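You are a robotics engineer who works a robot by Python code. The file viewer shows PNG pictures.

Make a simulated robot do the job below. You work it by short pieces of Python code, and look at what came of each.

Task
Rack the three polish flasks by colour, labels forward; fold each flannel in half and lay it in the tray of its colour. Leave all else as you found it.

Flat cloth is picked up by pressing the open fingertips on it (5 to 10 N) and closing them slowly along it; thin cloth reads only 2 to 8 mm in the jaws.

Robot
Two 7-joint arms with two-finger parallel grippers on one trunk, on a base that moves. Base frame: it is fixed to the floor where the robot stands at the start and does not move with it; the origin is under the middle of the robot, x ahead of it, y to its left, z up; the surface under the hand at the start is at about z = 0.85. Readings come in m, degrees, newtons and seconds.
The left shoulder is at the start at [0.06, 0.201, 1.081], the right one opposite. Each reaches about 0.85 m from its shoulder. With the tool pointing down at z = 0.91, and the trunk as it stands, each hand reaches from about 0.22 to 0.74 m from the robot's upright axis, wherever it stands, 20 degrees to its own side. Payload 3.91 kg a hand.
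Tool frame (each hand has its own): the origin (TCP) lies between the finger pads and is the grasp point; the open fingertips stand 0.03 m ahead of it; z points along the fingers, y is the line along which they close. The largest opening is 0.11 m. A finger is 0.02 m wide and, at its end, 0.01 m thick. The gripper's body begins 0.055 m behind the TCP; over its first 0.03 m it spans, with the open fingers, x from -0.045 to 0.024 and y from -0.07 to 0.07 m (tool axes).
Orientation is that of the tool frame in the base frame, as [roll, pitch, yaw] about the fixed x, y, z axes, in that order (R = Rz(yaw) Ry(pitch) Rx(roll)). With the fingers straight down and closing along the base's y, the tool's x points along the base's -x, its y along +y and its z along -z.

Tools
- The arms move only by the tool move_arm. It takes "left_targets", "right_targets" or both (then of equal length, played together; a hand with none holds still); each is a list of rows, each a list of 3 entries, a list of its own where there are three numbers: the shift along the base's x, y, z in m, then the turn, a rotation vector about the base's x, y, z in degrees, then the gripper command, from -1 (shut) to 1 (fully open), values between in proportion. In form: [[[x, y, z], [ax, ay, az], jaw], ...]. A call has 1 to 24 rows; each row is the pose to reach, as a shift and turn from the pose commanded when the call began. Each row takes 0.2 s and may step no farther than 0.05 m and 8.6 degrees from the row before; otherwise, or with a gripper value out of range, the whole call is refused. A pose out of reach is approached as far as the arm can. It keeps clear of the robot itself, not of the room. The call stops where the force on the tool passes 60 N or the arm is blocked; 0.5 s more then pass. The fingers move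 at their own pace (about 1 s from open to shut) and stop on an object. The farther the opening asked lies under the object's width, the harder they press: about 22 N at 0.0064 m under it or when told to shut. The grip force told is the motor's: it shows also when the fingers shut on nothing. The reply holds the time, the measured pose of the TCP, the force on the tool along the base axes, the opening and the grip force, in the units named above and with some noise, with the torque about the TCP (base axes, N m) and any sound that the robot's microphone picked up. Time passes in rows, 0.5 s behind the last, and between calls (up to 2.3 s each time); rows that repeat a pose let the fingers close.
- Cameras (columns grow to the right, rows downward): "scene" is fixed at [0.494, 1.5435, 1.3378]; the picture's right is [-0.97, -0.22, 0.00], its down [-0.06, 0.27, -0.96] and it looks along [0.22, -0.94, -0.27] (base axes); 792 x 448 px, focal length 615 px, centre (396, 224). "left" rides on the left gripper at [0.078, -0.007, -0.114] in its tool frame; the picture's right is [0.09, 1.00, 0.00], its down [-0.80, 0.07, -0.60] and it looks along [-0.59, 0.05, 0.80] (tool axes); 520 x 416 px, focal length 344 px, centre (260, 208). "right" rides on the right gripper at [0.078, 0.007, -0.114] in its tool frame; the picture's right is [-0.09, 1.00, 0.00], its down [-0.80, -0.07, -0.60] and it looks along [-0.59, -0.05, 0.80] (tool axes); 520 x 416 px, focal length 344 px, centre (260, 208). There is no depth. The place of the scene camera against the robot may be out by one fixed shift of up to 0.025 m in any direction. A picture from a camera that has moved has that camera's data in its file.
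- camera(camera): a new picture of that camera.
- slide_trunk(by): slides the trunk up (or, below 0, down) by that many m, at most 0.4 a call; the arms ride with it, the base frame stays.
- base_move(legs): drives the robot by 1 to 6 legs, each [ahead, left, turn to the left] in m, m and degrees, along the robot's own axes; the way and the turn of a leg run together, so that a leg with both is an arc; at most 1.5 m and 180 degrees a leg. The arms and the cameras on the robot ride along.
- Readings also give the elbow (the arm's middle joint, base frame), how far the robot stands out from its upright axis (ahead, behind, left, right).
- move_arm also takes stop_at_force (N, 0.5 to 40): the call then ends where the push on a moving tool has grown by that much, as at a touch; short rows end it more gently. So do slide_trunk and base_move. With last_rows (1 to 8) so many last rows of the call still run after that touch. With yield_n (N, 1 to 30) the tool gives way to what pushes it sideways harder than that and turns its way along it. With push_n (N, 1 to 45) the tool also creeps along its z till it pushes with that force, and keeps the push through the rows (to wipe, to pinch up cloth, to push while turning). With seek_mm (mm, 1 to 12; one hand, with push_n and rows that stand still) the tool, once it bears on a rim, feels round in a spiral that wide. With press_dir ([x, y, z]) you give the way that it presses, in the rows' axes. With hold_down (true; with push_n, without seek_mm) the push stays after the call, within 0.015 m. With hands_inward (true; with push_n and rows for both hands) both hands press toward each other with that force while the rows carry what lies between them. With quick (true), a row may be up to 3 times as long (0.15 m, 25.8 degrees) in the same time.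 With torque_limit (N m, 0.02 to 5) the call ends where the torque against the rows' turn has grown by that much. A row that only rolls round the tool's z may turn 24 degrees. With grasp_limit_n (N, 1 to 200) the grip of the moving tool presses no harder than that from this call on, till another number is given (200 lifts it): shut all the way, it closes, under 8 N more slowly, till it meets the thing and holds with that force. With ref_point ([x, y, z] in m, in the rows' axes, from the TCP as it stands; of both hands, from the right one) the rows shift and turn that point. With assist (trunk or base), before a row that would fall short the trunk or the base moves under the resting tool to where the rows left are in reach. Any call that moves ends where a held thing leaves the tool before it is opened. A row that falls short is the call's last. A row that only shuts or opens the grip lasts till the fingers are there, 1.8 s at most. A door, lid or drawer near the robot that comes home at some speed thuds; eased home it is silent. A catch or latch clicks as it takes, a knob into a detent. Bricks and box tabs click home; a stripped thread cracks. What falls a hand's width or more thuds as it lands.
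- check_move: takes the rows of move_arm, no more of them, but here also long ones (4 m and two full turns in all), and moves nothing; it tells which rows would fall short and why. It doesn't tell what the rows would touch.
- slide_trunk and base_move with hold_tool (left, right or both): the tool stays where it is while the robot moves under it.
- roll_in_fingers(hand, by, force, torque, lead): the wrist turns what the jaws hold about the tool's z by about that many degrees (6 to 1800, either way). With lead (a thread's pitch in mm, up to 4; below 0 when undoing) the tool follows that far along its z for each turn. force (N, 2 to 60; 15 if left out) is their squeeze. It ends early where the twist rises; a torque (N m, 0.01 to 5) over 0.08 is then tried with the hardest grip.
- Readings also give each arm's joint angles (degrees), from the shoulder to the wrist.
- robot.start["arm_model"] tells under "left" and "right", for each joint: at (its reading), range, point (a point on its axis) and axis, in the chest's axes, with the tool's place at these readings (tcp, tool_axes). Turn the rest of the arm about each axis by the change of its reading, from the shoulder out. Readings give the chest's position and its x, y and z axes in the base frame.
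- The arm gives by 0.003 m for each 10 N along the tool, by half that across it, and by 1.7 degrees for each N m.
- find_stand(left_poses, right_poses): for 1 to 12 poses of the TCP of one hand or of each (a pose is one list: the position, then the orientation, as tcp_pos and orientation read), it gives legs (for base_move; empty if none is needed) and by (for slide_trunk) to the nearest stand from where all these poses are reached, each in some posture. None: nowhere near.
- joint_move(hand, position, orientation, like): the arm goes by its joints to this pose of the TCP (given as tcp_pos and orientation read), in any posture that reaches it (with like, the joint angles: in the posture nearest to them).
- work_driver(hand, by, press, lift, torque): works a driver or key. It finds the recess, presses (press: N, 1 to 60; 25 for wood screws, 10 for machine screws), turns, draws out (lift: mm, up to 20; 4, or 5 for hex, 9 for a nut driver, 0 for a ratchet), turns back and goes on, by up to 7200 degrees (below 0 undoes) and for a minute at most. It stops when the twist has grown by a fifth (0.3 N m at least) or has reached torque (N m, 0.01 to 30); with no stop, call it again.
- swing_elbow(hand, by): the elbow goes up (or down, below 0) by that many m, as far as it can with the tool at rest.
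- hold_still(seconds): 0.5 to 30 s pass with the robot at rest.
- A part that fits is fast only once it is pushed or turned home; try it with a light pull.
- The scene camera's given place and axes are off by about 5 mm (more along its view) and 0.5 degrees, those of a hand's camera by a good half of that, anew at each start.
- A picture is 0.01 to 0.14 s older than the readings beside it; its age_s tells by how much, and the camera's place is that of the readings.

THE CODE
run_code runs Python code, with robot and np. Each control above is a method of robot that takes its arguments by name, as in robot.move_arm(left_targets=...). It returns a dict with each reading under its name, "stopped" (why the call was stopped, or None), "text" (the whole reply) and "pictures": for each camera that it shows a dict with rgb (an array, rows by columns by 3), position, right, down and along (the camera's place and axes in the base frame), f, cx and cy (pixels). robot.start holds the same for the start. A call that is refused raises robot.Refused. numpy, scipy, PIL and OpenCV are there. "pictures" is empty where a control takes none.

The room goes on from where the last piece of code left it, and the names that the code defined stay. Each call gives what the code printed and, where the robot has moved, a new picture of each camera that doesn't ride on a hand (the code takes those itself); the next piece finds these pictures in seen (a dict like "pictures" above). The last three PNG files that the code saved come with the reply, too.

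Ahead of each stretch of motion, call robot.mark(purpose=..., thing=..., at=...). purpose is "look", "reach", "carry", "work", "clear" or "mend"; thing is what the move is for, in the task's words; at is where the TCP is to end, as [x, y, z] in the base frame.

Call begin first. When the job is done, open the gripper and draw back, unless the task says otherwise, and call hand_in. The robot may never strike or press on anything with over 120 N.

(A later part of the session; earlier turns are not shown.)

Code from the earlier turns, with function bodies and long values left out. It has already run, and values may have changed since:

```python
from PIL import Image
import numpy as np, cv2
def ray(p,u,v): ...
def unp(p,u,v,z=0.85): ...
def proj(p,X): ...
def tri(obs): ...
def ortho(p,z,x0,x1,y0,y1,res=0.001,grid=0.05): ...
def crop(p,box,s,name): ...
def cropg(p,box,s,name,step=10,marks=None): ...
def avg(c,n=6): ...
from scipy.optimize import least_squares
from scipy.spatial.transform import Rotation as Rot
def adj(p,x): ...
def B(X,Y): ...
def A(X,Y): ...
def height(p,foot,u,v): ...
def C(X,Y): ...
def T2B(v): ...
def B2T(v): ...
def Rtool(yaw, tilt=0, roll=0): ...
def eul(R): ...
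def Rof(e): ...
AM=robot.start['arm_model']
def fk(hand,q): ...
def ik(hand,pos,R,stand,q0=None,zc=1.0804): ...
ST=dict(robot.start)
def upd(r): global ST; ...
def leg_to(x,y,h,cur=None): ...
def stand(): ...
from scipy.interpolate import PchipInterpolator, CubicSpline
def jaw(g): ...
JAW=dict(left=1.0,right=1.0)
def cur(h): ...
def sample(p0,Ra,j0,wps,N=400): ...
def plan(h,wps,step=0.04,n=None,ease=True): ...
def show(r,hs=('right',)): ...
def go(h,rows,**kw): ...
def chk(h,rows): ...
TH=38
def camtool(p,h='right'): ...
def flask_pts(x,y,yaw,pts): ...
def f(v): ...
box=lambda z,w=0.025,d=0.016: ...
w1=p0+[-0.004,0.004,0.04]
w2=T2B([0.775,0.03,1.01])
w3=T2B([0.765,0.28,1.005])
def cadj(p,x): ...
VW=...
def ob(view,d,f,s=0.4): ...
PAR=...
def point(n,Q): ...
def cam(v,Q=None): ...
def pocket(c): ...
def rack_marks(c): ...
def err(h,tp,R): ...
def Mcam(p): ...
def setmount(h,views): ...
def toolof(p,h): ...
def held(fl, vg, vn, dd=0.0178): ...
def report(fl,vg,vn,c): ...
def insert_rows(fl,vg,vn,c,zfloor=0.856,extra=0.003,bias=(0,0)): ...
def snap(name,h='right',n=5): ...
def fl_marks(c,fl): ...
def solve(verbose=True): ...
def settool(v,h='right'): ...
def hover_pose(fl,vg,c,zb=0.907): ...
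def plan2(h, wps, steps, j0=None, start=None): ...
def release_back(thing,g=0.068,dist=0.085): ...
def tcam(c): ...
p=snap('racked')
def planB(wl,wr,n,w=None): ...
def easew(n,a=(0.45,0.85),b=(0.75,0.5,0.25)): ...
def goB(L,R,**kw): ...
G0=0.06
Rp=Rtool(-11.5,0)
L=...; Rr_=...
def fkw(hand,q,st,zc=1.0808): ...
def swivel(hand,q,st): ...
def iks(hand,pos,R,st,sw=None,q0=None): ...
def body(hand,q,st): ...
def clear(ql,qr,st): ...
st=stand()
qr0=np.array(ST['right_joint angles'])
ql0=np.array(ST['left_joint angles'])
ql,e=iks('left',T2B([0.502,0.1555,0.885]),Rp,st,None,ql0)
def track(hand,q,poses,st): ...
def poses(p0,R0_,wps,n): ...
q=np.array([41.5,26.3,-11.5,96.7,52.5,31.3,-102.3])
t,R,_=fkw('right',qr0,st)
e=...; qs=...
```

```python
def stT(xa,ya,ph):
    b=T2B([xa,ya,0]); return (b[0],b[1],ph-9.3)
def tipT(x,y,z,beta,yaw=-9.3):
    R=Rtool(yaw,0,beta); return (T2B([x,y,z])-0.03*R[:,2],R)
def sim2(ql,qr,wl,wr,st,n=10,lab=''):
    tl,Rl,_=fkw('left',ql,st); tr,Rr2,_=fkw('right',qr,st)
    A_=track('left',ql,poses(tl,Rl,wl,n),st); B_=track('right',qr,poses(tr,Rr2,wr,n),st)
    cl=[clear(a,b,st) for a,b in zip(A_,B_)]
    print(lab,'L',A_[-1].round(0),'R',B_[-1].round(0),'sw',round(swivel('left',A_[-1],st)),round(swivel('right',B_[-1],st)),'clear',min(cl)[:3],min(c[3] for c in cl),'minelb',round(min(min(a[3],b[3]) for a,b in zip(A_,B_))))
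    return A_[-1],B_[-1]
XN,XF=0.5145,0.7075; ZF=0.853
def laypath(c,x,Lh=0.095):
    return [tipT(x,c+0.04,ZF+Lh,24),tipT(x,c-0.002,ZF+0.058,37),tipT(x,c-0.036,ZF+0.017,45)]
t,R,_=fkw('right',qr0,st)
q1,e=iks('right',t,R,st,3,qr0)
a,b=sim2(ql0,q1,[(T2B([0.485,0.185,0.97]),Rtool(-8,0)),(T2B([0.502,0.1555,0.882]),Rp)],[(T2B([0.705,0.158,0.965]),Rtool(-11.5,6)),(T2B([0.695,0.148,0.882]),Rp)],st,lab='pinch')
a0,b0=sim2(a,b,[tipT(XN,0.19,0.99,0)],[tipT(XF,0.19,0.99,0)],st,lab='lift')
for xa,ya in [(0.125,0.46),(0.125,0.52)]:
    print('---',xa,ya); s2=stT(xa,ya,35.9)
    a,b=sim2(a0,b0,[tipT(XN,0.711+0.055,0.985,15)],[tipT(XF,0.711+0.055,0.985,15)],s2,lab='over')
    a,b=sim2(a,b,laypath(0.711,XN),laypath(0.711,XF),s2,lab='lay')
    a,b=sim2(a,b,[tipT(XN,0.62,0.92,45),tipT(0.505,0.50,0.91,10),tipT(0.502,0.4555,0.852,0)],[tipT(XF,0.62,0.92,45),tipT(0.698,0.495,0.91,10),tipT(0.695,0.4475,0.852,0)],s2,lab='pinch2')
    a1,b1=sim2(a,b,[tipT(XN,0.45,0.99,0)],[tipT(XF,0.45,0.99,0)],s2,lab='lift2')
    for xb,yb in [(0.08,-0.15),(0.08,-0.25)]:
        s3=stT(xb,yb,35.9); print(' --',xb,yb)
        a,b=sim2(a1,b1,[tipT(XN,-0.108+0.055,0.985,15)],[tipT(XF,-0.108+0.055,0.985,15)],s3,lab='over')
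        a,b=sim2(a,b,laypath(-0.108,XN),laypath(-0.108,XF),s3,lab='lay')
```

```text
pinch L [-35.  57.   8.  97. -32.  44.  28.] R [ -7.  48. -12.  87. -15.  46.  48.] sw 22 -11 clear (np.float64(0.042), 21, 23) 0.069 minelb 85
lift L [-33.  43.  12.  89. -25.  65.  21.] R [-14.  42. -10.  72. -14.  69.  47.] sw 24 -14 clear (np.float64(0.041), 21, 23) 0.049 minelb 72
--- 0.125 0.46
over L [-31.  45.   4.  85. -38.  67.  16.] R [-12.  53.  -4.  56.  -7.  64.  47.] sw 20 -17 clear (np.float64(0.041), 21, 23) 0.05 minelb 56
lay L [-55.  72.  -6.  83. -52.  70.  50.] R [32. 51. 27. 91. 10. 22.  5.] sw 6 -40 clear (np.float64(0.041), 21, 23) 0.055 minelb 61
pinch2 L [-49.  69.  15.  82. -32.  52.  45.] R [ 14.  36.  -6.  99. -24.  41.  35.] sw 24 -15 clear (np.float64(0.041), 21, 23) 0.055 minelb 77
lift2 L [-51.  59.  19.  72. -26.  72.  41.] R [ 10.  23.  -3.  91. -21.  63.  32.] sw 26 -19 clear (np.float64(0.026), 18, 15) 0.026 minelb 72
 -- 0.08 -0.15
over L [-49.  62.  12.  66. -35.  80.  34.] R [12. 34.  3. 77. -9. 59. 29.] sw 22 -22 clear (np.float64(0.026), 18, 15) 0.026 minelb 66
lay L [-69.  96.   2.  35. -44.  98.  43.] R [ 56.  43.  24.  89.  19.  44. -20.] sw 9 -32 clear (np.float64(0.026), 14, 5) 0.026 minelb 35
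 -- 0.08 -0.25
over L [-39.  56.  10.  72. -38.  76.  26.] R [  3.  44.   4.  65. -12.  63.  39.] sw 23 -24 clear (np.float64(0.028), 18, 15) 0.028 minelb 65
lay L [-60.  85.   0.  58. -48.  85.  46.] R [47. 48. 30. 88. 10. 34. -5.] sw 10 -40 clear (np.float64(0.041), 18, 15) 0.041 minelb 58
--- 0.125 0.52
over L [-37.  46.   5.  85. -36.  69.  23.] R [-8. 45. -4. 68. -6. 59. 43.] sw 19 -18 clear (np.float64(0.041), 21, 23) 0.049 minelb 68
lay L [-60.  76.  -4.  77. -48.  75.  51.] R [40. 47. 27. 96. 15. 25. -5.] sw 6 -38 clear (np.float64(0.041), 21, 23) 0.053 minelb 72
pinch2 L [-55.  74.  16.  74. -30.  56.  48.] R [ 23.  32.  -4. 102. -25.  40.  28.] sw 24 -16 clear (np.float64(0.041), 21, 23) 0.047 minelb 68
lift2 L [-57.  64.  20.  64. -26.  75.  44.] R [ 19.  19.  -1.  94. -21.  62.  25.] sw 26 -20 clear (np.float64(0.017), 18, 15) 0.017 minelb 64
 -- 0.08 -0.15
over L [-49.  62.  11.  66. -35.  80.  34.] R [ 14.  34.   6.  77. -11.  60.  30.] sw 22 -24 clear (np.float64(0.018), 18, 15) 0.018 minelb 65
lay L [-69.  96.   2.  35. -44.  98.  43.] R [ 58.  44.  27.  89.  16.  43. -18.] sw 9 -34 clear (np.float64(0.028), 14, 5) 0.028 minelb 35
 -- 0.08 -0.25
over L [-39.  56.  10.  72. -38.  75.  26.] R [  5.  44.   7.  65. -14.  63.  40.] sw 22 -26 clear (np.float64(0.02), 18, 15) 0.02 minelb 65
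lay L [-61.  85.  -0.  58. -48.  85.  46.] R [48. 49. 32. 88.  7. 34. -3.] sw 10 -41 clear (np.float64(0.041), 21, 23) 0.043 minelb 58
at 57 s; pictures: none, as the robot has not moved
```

```python
robot.mark(purpose='reach',thing='red flannel',at=T2B([0.695,0.148,0.882]).tolist())
r=upd(robot.swing_elbow(hand='right',by=0.093)); show(r); print(r['right_elbow'],swivel('right',np.array(r['right_joint angles']),stand()))
L,Rr_=planB([(T2B([0.483,0.195,0.97]),Rtool(-8,0),jaw(G0)),(T2B([0.502,0.1555,0.888]),Rp,jaw(G0))],
            [(T2B([0.705,0.158,0.965]),Rtool(-11.5,6),jaw(G0)),(T2B([0.695,0.148,0.888]),Rp,jaw(G0))],14,easew(14))
txt=robot.check_move(left_targets=L,right_targets=Rr_)['text']; print(txt)
def both(tag):
    pl=snap(tag+'_l','left',3); pr=snap(tag+'_r','right',3)
    del VW[tag+'_l'],VW[tag+'_r']
    im=np.hstack([pl['rgb'][:290],pr['rgb'][:290]]); Image.fromarray(im).resize((1560,435),Image.LANCZOS).save('h.png')
    return pl,pr
def scn(box,s,name='s.png'):
    p=avg('scene',4); cropg(p,box,s,name,20); return p
if 'short' not in txt:
    r=goB(L,Rr_); pl,pr=both('red_down'); scn((360,90,640,340),5)
```

```text
right [0.7899, 0.0837, 1.0137] [179.9, 37.8, 170.0] F [-0.3, -1.2, -0.7] M [0.0, 0.01, 0.01] gap 0.0677 0.0 q [-39.3, 49.5, -43.0, 85.2, -28.5, 32.8, 67.3]
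time_s: 59.1 | chest position: [0.1436, -0.0183, 1.0815] | stops so far: 1 STOP: None
[0.4289, -0.0111, 1.3394] 11.604073597745634
every row is in reach
left [0.5214, 0.0723, 0.8897] [180.0, -0.1, 168.5] F [-0.4, -0.4, 0.5] M [-0.01, 0.0, -0.01] gap 0.0601 0.1 q [-36.0, 56.0, 7.1, 97.0, -30.4, 45.1, 27.6]
right [0.7103, 0.033, 0.8857] [179.8, 0.2, 168.4] F [0.4, 0.5, 0.1] M [0.0, -0.05, 0.0] gap 0.0599 0.0 q [-13.6, 48.7, -21.1, 87.6, -6.2, 45.2, 41.9]
time_s: 63.0 | left joints allow a turn about the tool's z of: [220.0, -210.0] | right joints allow a turn about the tool's z of: [160.0, -250.0] | chest position: [0.1436, -0.0186, 1.0802] | stops so far: 1 STOP: None
T left [0.5029 0.1556 0.8897] T right [0.6956 0.1474 0.8857]
at 63 s; pictures: scene, h.png, s.png
```

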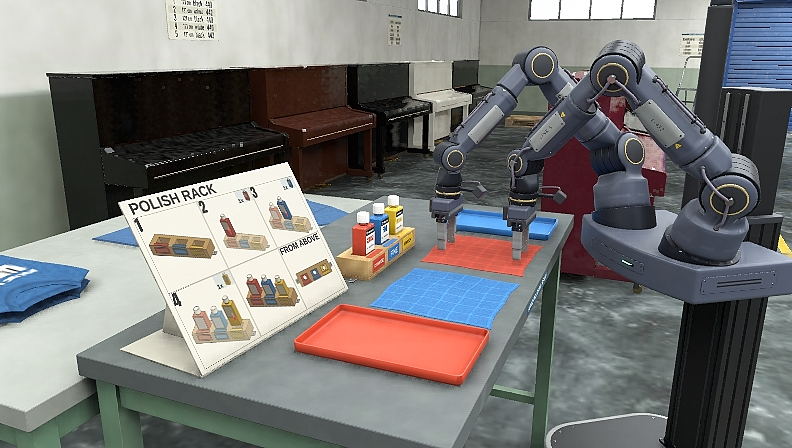

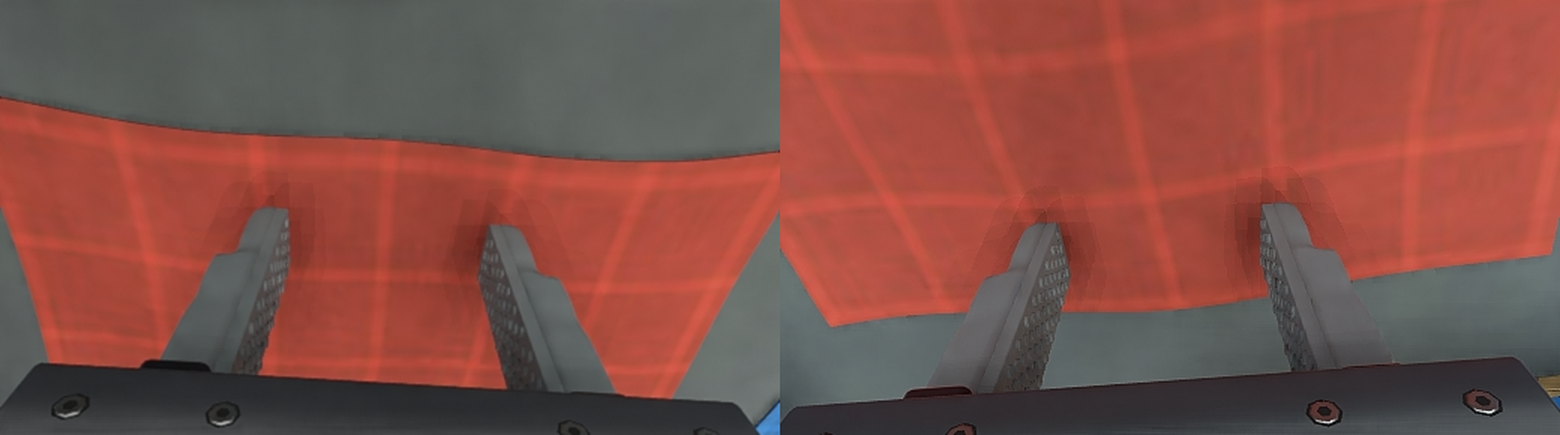

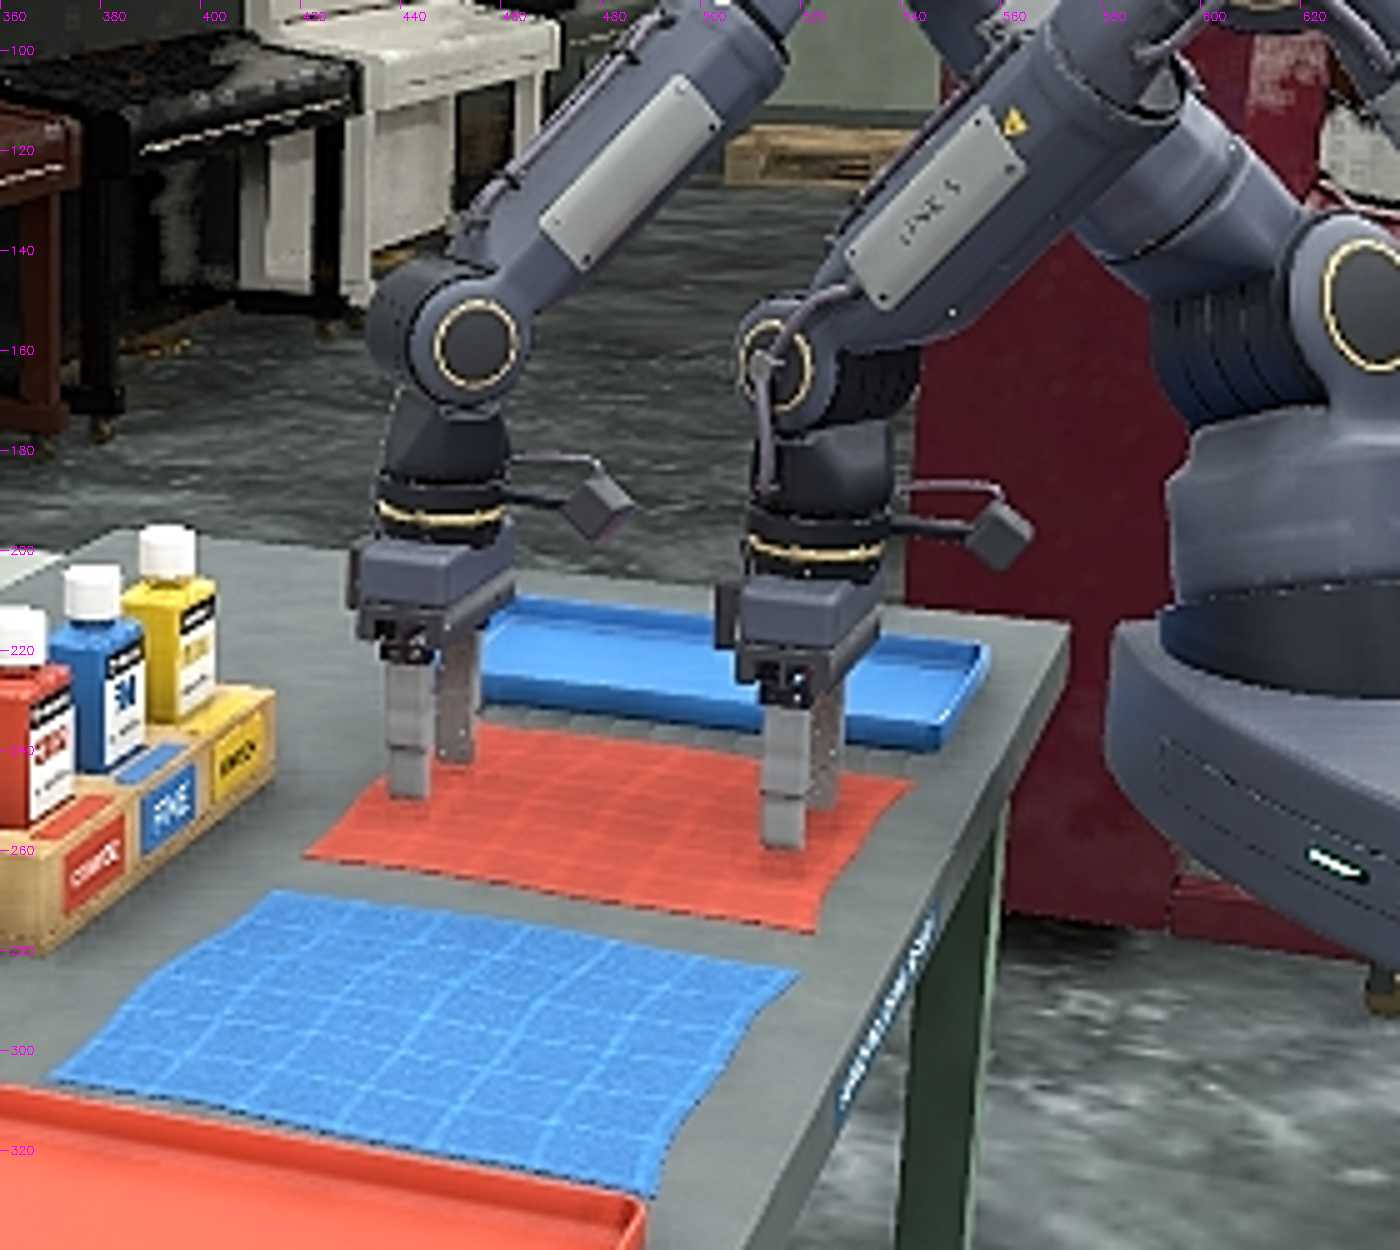

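```python
Z=[0,0,0]
def pinch_rows(g0,n_wait=7,n_close=10):
    return [[Z,Z,jaw(g0)]]*n_wait+[[Z,Z,jaw(g0*(1-k/n_close))] for k in range(1,n_close+1)]+[[Z,Z,-1]]
robot.mark(purpose='work',thing='red flannel',at=T2B([0.695,0.148,0.88]).tolist())
rows=pinch_rows(G0)
r=goB(rows,rows,push_n=7); pl,pr=both('red_pinch'); scn((400,180,580,300),8)
```

```text
left [0.5232, 0.0713, 0.8808] [-180.0, 0.1, 168.7] F [-1.7, 1.5, 10.2] M [0.05, 0.12, -0.03] gap 0.0024 22.2 q [-35.9, 57.0, 6.6, 96.8, -30.7, 44.0, 27.8]
right [0.7111, 0.0352, 0.8811] [179.9, 0.6, 168.5] F [1.3, -0.3, 4.9] M [-0.01, -0.04, 0.04] gap 0.0023 21.6 q [-13.6, 49.5, -21.1, 87.5, -6.2, 44.4, 42.0]
time_s: 69.1 | left joints allow a turn about the tool's z of: [220.0, -210.0] | right joints allow a turn about the tool's z of: [160.0, -250.0] | chest position: [0.142, -0.0182, 1.081] | stops so far: 1 STOP: None
T left [0.5048 0.1549 0.8808] T right [0.6961 0.1497 0.8811]
at 69 s; pictures: scene, h.png, s.png
```

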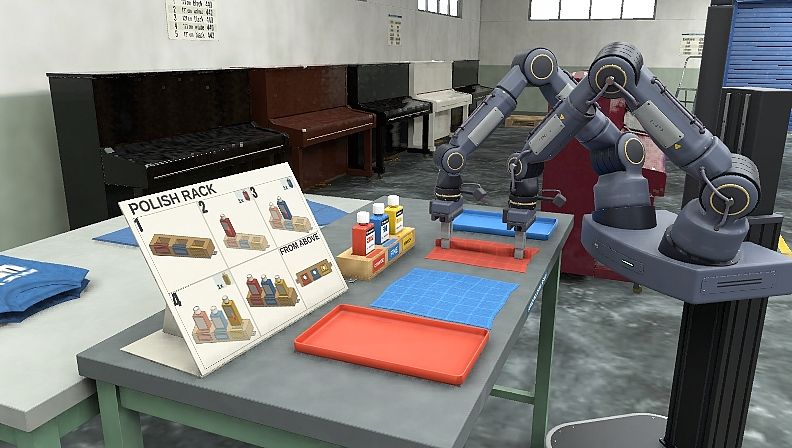

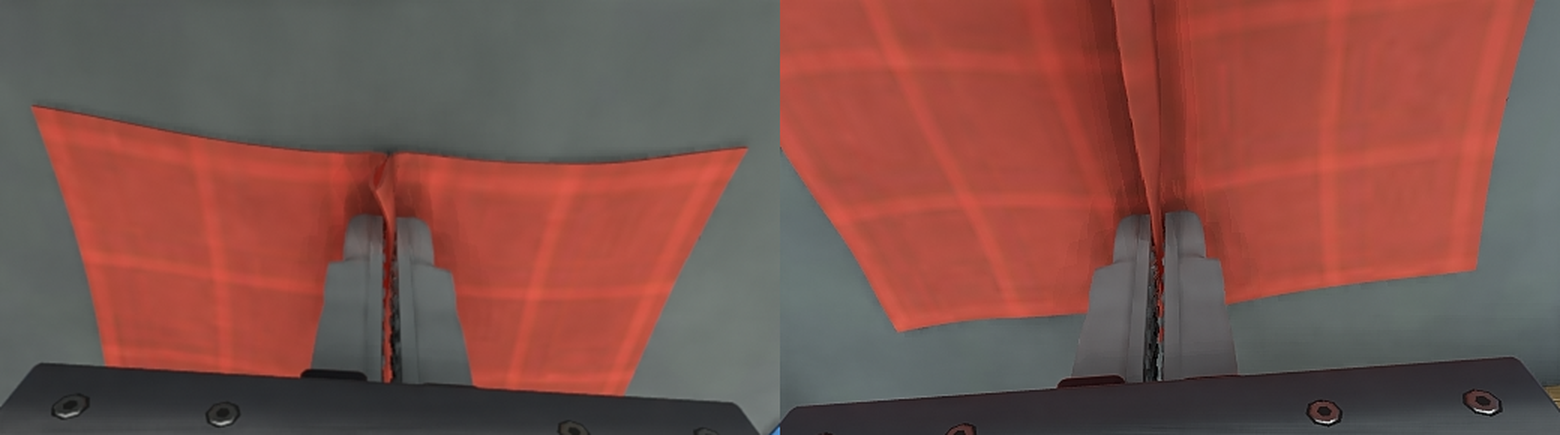

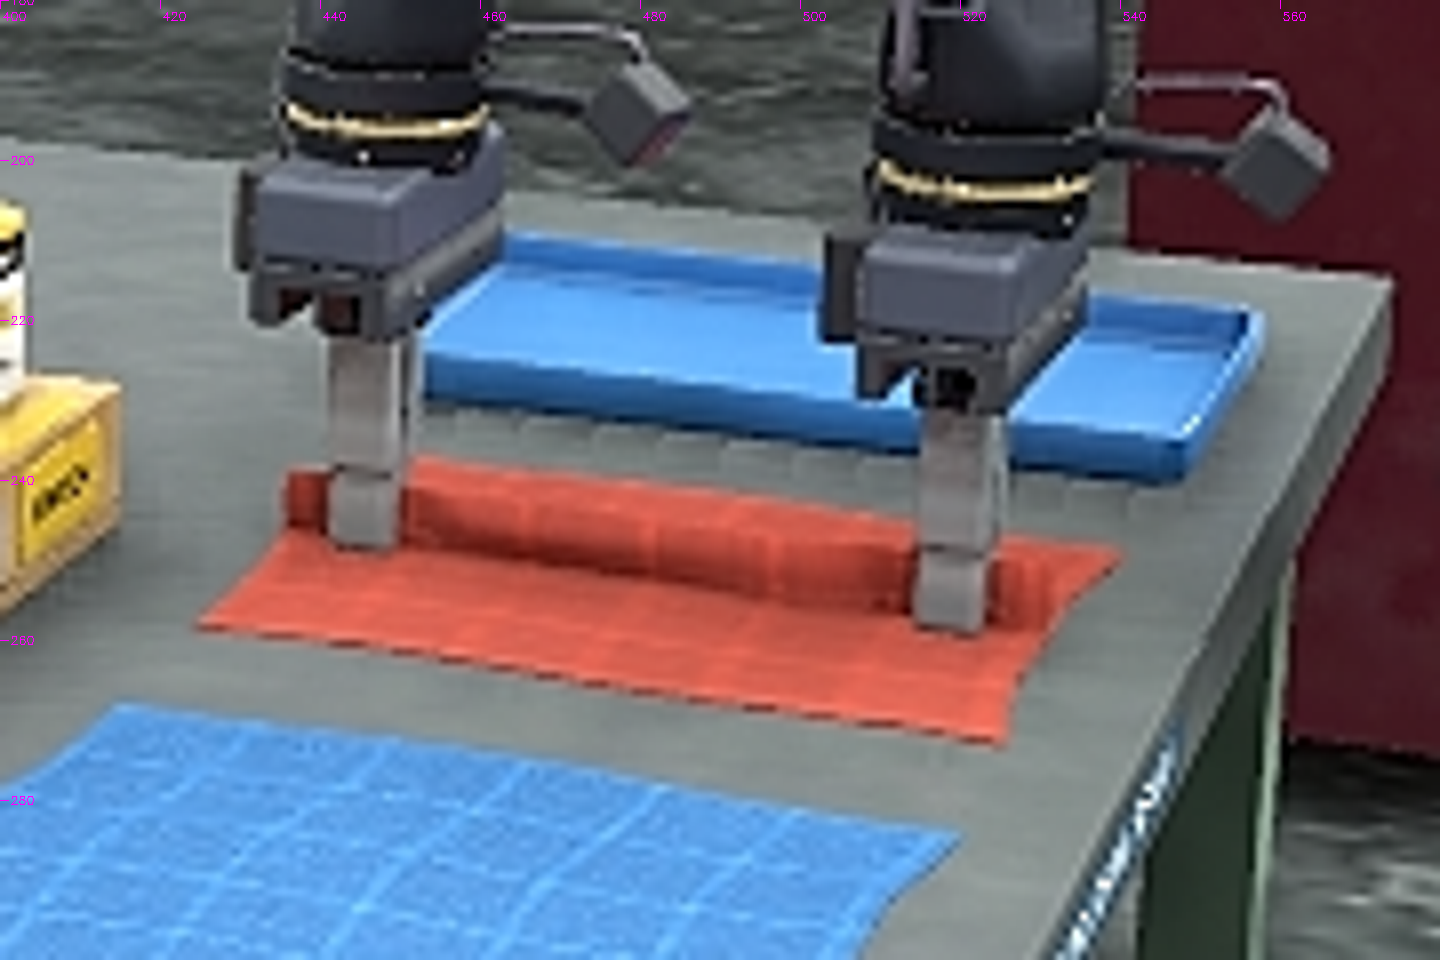

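```python
cl=cadj(pl,PAR['camL']); cr=cadj(pr,PAR['camR'])
print('near corners',B2T(unp(cl,32/1.5,105/1.5,0.852)),B2T(unp(cl,748/1.5,148/1.5,0.852)))
print('far corners',B2T(unp(cr,(898-780)/1.5,332/1.5,0.852)),B2T(unp(cr,(1477-780)/1.5,269/1.5,0.852)))
def pair_rows(path,w):
    # path: list of (mid tip point in table frame, line heading deg, roll deg); both hands keep their distance
    out=[]
    for sgn,h in ((-1,'left'),(1,'right')):
        wps=[]
        for m,hd,beta in path:
            q=np.array(m)+sgn*HALF*np.array([np.cos(np.radians(hd)),np.sin(np.radians(hd)),0])
            wps.append((*tipT(*q,beta,-9.3+hd),JAW[h]))
        out.append(wps)
    return planB(out[0],out[1],len(w),w)
HALF=0.0962
# the pressed arms stand about 1 to 2 mm above what was commanded
L,Rr_=pair_rows([([0.601,0.153,0.885],-2,0),([0.606,0.162,0.95],-1,0),([0.611,0.19,0.998],0,0)],[0.25,0.5,0.8,1,1,1,1,1,0.8,0.4])
print(robot.check_move(left_targets=L,right_targets=Rr_)['text'])
robot.mark(purpose='work',thing='red flannel',at=tipT(XF,0.19,0.998,0)[0].tolist())
r=goB(L,Rr_); pl,pr=both('red_lift'); scn((400,150,580,300),7)
```

```text
near corners [0.4664 0.0592 0.852 ] [0.4683 0.256  0.852 ]
far corners [0.7181 0.0515 0.852 ] [0.7191 0.2498 0.852 ]
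every row is in reach
left [0.5368, 0.1047, 1.0267] [-179.8, 0.0, 170.4] F [1.1, 0.3, 0.2] M [-0.04, -0.01, 0.0] gap 0.0024 22.1 q [-34.0, 41.9, 10.7, 89.2, -23.9, 65.5, 19.7]
right [0.7276, 0.0733, 1.0255] [179.8, -0.4, 170.6] F [-1.1, 0.2, 0.3] M [-0.02, 0.02, 0.0] gap 0.0023 21.6 q [-19.6, 42.1, -20.5, 72.2, -6.5, 69.1, 42.5]
time_s: 71.6 | left joints allow a turn about the tool's z of: [220.0, -210.0] | right joints allow a turn about the tool's z of: [150.0, -240.0] | chest position: [0.1437, -0.0171, 1.0814] | stops so far: 1 STOP: None
T left [0.5128 0.1901 1.0267] T right [0.7062 0.1899 1.0255]
at 73 s; pictures: scene, h.png, s.png
```

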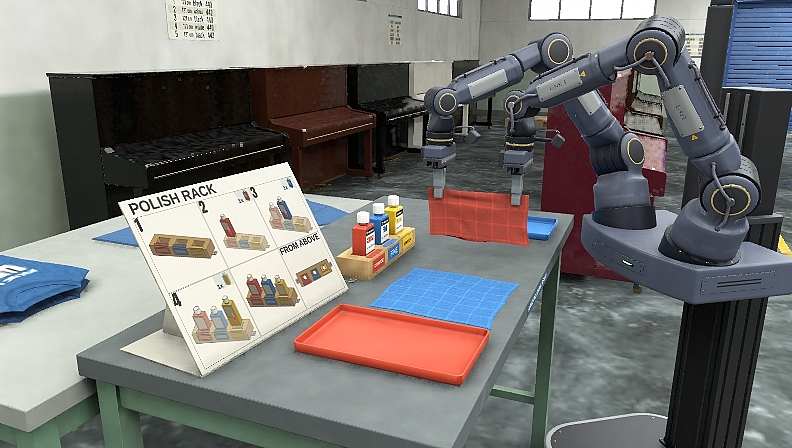

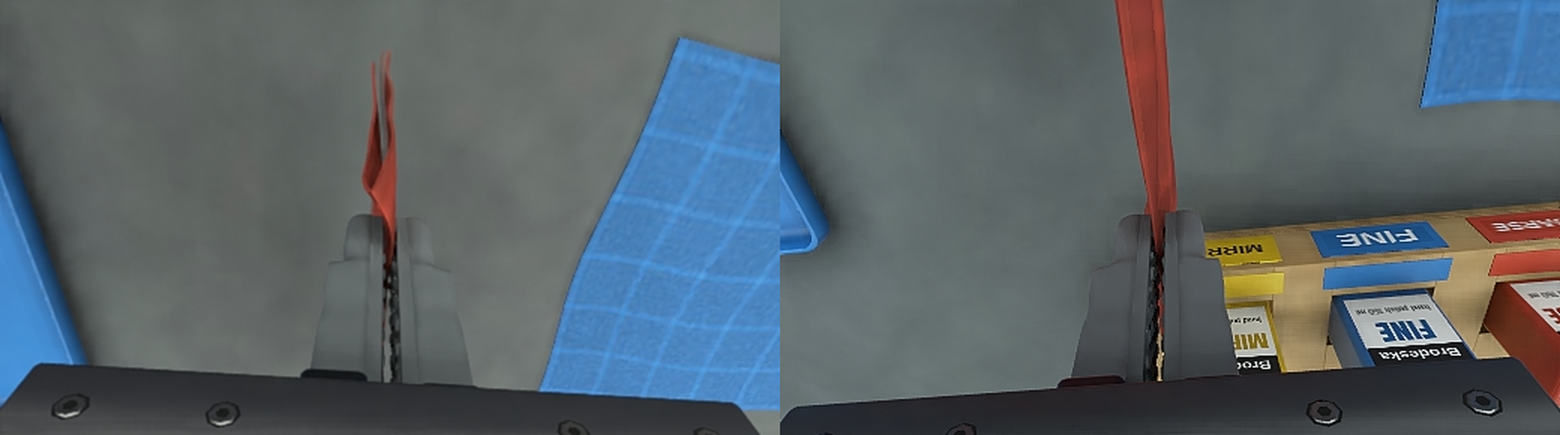

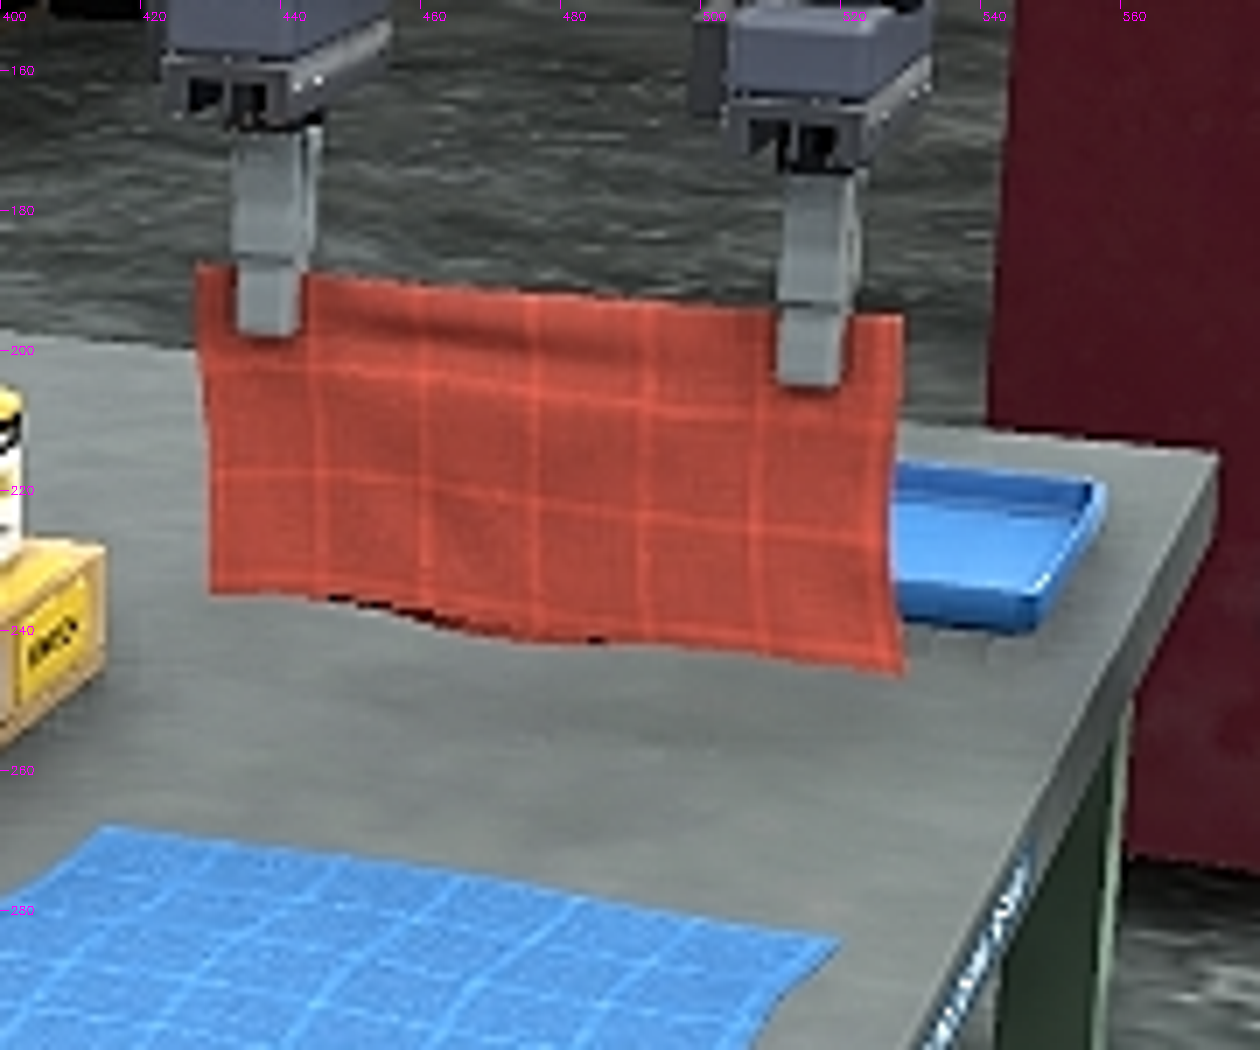

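```python
b=T2B([0.125,0.45,0]); s0=stand(); leg=leg_to(b[0],b[1],s0[2],(ST['robot x, y, heading'][0],ST['robot x, y, heading'][1],s0[2])); print(leg)
robot.mark(purpose='carry',thing='red flannel',at=tipT(XF,0.711-0.036,0.87,45)[0].tolist())
r=upd(robot.base_move(legs=[leg])); show(r,('left','right')); print(r['robot x, y, heading'],B2T([*r['robot x, y, heading'][:2],0]),B2T(r['left_tcp_pos']),B2T(r['right_tcp_pos']))
pl,pr=both('red_drive'); scn((280,160,580,400),5)
```

```text
[0.24708035835101813, 0.3720343663349143, 0.0]
left [0.5926, 0.5483, 1.0263] [179.7, -0.1, 170.3] F [0.6, -0.1, -0.4] M [-0.02, 0.0, -0.02] gap 0.0024 22.1 q [-34.1, 42.0, 10.5, 89.0, -24.0, 65.7, 19.8]
right [0.7825, 0.5157, 1.0245] [179.8, -0.4, 170.5] F [-0.7, 0.1, -0.3] M [0.01, 0.06, 0.01] gap 0.0023 21.7 q [-19.6, 42.2, -20.5, 72.1, -6.5, 69.1, 42.5]
time_s: 75.6 | chest position: [0.1993, 0.4251, 1.081] | stops so far: 1 STOP: None
[0.1967, 0.4261, 26.5] [0.1253 0.4523 0.    ] [0.4962 0.6369 1.0263] [0.6889 0.6354 1.0245]
at 77 s; pictures: scene, h.png, s.png
```

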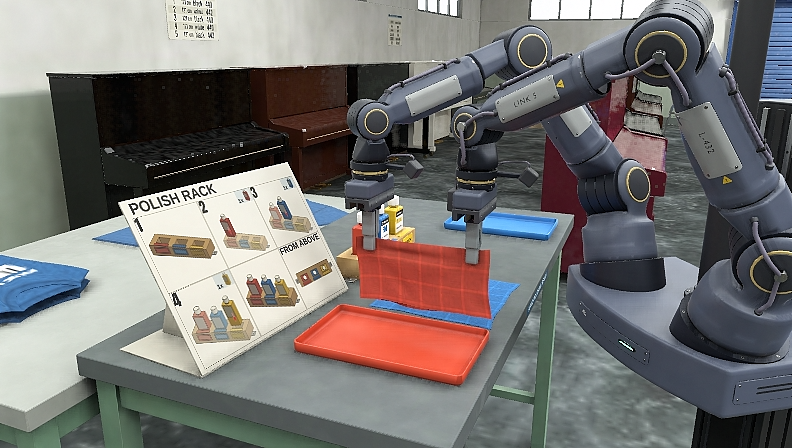

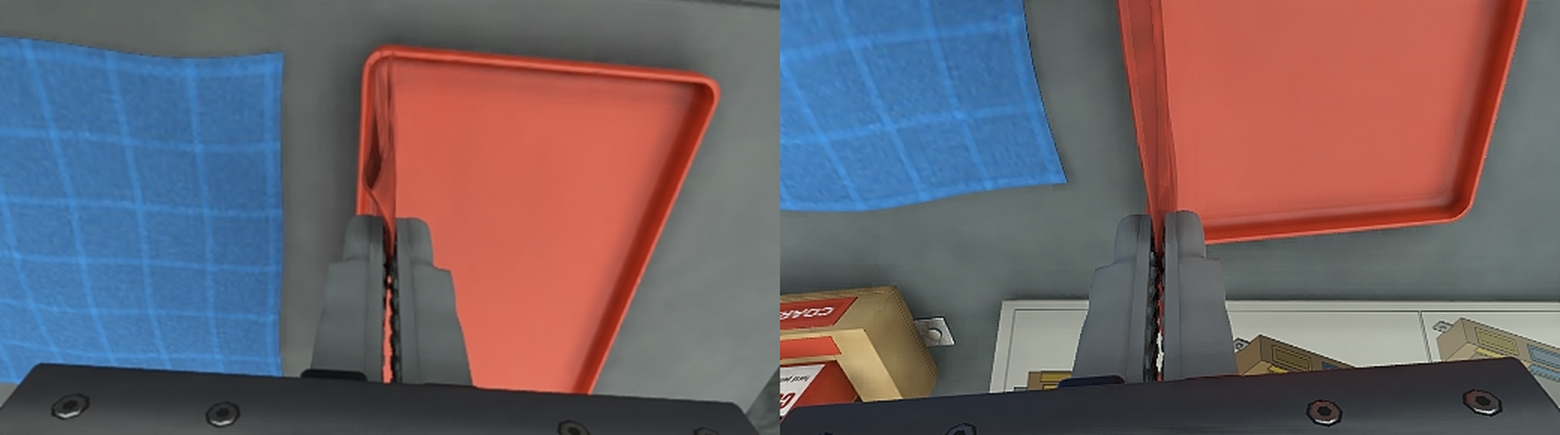

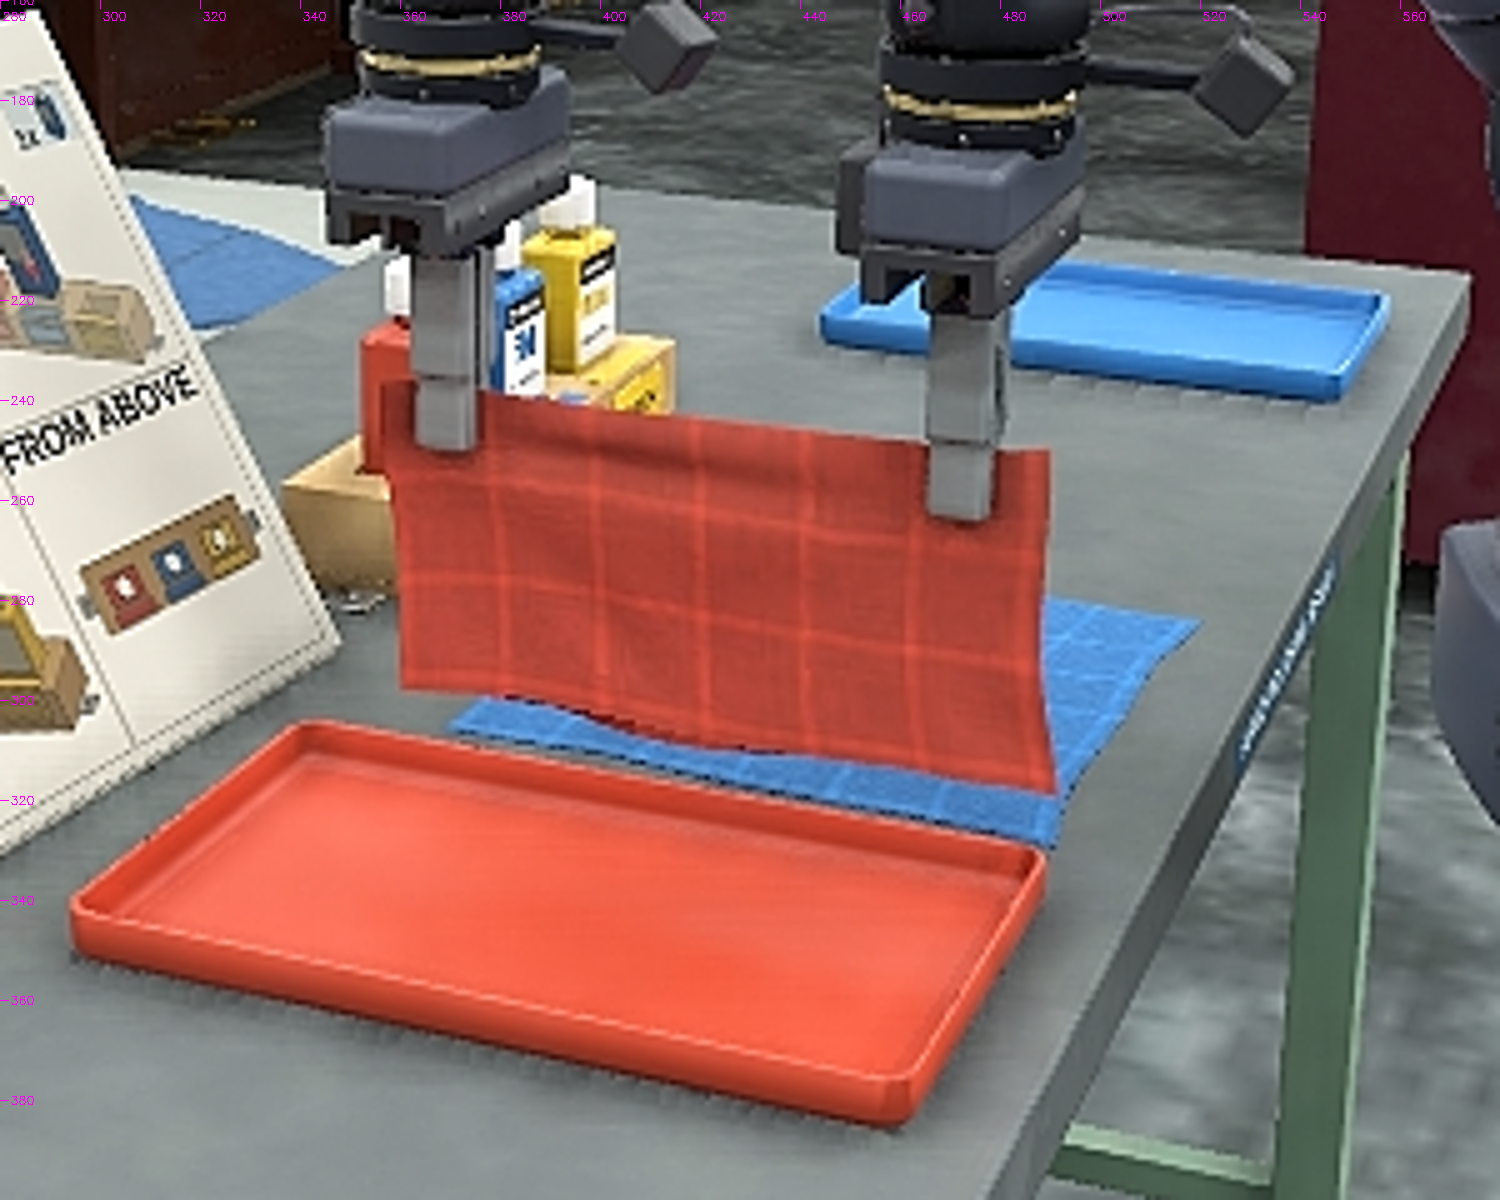

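```python
cl=cadj(pl,PAR['camL']); cr=cadj(pr,PAR['camR'])
Image.fromarray(np.hstack([ortho(tcam(c),0.867,0.42,0.84,0.50,0.85,res=0.0005) for c in (cl,cr)])).save('a.png')
Sc=tcam(cam('scene'))
for n,(X,Y) in dict(topFar=(381,380),topNear=(1050,450),botFar=(401,688),botNear=(1057,795),botMid=(720,748),tipFar=(447,450),tipNear=(960,520)).items():
    o,d=ray(Sc,280+X/5,160+Y/5); yy=0.636+(0.011 if 'tip' in n else 0.002); print(n,o+d*(yy-o[1])/d[1])
print('blue corners',B2T(unp(cl,283/1.5,52/1.5,0.852)),B2T(unp(cr,(1067-780)/1.5,183/1.5,0.852)))
```

```text
topFar [0.716  0.638  1.0182]
topNear [0.4652 0.638  1.0249]
botFar [0.7088 0.638  0.8974]
botNear [0.4563 0.638  0.8997]
botMid [0.5807 0.638  0.8955]
tipFar [0.6852 0.647  0.998 ]
tipNear [0.4929 0.647  0.9988]
blue corners [0.4692 0.5822 0.852 ] [0.7209 0.5747 0.852 ]
at 77 s; pictures: a.png
```

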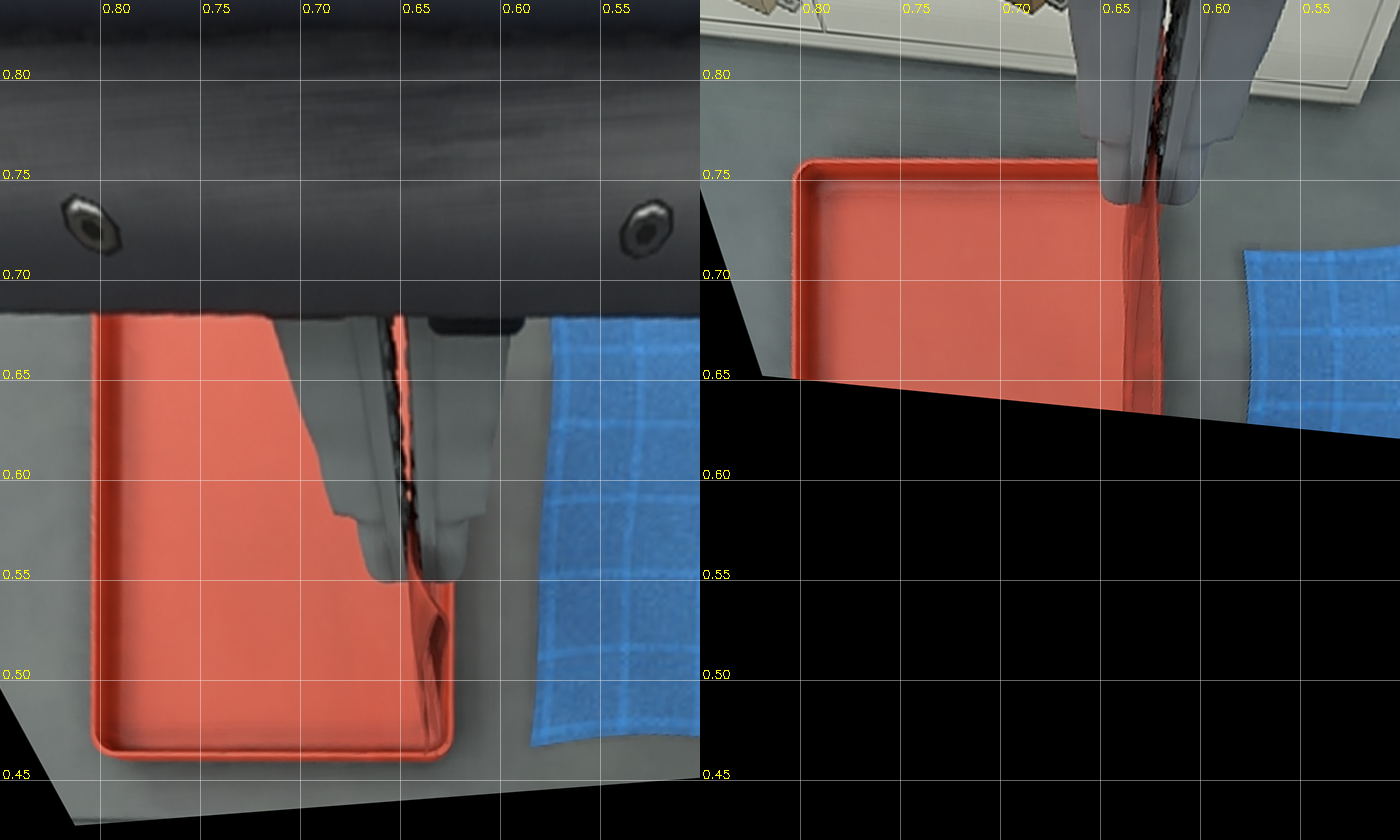

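```python
def pair_rows2(path,steps):
    # path: (mid tip point, heading, roll) with the first entry = now; steps: tip travel a row at each entry
    K=np.array([np.r_[m,hd,b] for m,hd,b in path]); d=np.r_[0,np.cumsum(np.linalg.norm(np.diff(K[:,:3],axis=0),axis=1))]
    s=np.linspace(0,d[-1],400); Q=PchipInterpolator(d,K)(s)
    ds=np.linalg.norm(np.diff(Q[:,:3],axis=0),axis=1); tau=np.r_[0,np.cumsum(ds/np.interp(s[1:],d,steps))]
    n=int(np.ceil(tau[-1])); u=np.interp(np.arange(1,n+1)/n*tau[-1],tau,s); Q=PchipInterpolator(d,K)(u)
    out=[]
    for sgn,h in ((-1,'left'),(1,'right')):
        def pose(k):
            q=k[:3]+sgn*HALF*np.array([np.cos(np.radians(k[3])),np.sin(np.radians(k[3])),0]); return tipT(*q,k[4],-9.3+k[3])
        t0,Ra=pose(K[0]); rows=[]
        for k in Q:
            t,R=pose(k); rows.append([(t-t0).tolist(),Rot.from_matrix(R@Ra.T).as_rotvec(degrees=True).tolist(),JAW[h]])
        out.append(rows)
    return out[0],out[1],Q
def midnow():
    a=B2T(cur('left')[0]+0.03*cur('left')[1][:,2]); b=B2T(cur('right')[0]+0.03*cur('right')[1][:,2])
    return (a+b)/2,np.degrees(np.arctan2(*(b-a)[1::-1]))
m,hd=midnow(); print(m,hd)
def lay(c,xm):
    m,hd=midnow()
    return pair_rows2([(m,hd,0),([xm-0.004,c+0.005,0.996],0,6),([xm,c+0.048,0.982],0,13),([xm,c+0.056,0.963],0,19),([xm,c+0.048,0.948],0,24),([xm,c-0.002,0.912],0,37),([xm,c-0.040,0.870],0,45)],[0.012,0.028,0.016,0.011,0.012,0.018,0.009])
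L,Rr_,Q=lay(0.714,0.6135); print(len(L)); print(Q.round(3))
txt=robot.check_move(left_targets=L,right_targets=Rr_)['text']; print(txt)
robot.mark(purpose='carry',thing='red flannel',at=tipT(0.6135+HALF,0.674,0.87,45)[0].tolist())
if 'short' not in txt:
    r=goB(L,Rr_); print(midnow()); pl,pr=both('red_laid'); scn((280,200,560,400),5)
```

```text
[0.5924 0.6362 0.9954] -0.45681083474065026
19
[[ 0.596  0.649  0.996 -0.351  0.341]
 [ 0.599  0.663  0.996 -0.234  1.074]
 [ 0.603  0.681  0.996 -0.117  2.343]
 [ 0.607  0.702  0.996 -0.024  4.293]
 [ 0.611  0.728  0.995  0.     6.927]
 [ 0.613  0.749  0.99   0.     9.791]
 [ 0.614  0.763  0.981  0.    13.504]
 [ 0.614  0.769  0.969  0.    17.171]
 [ 0.614  0.769  0.958  0.    20.567]
 [ 0.614  0.763  0.949  0.    23.692]
 [ 0.614  0.754  0.94   0.    26.839]
 [ 0.614  0.744  0.933  0.    29.877]
 [ 0.614  0.731  0.925  0.    32.814]
 [ 0.614  0.718  0.917  0.    35.739]
 [ 0.614  0.705  0.906  0.    38.584]
 [ 0.614  0.695  0.895  0.    40.849]
 [ 0.614  0.686  0.886  0.    42.603]
 [ 0.614  0.68   0.877  0.    43.957]
 [ 0.614  0.674  0.87   0.    45.   ]]
every row is in reach
left [0.6171, 0.5599, 0.8912] [134.8, -0.1, 170.9] F [0.9, 0.3, 0.0] M [-0.03, 0.01, -0.05] gap 0.0024 22.2 q [-56.0, 71.5, -8.7, 83.8, -51.0, 68.7, 49.1]
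right [0.8077, 0.5295, 0.8914] [134.8, -0.2, 170.9] F [-1.4, -0.6, -0.6] M [-0.06, -0.01, -0.02] gap 0.0023 21.6 q [26.7, 50.0, 20.0, 90.3, 22.0, 23.5, -4.0]
time_s: 81.6 | left joints allow a turn about the tool's z of: [230.0, -160.0] | right joints allow a turn about the tool's z of: [210.0, -230.0] | chest position: [0.1989, 0.4256, 1.0807] | stops so far: 1 STOP: None
T left [0.5185 0.6523 0.8912] T right [0.7115 0.6531 0.8914]
(array([0.6149, 0.674 , 0.8702]), np.float64(0.2378705097677997))
at 82 s; pictures: scene, h.png, s.png
```

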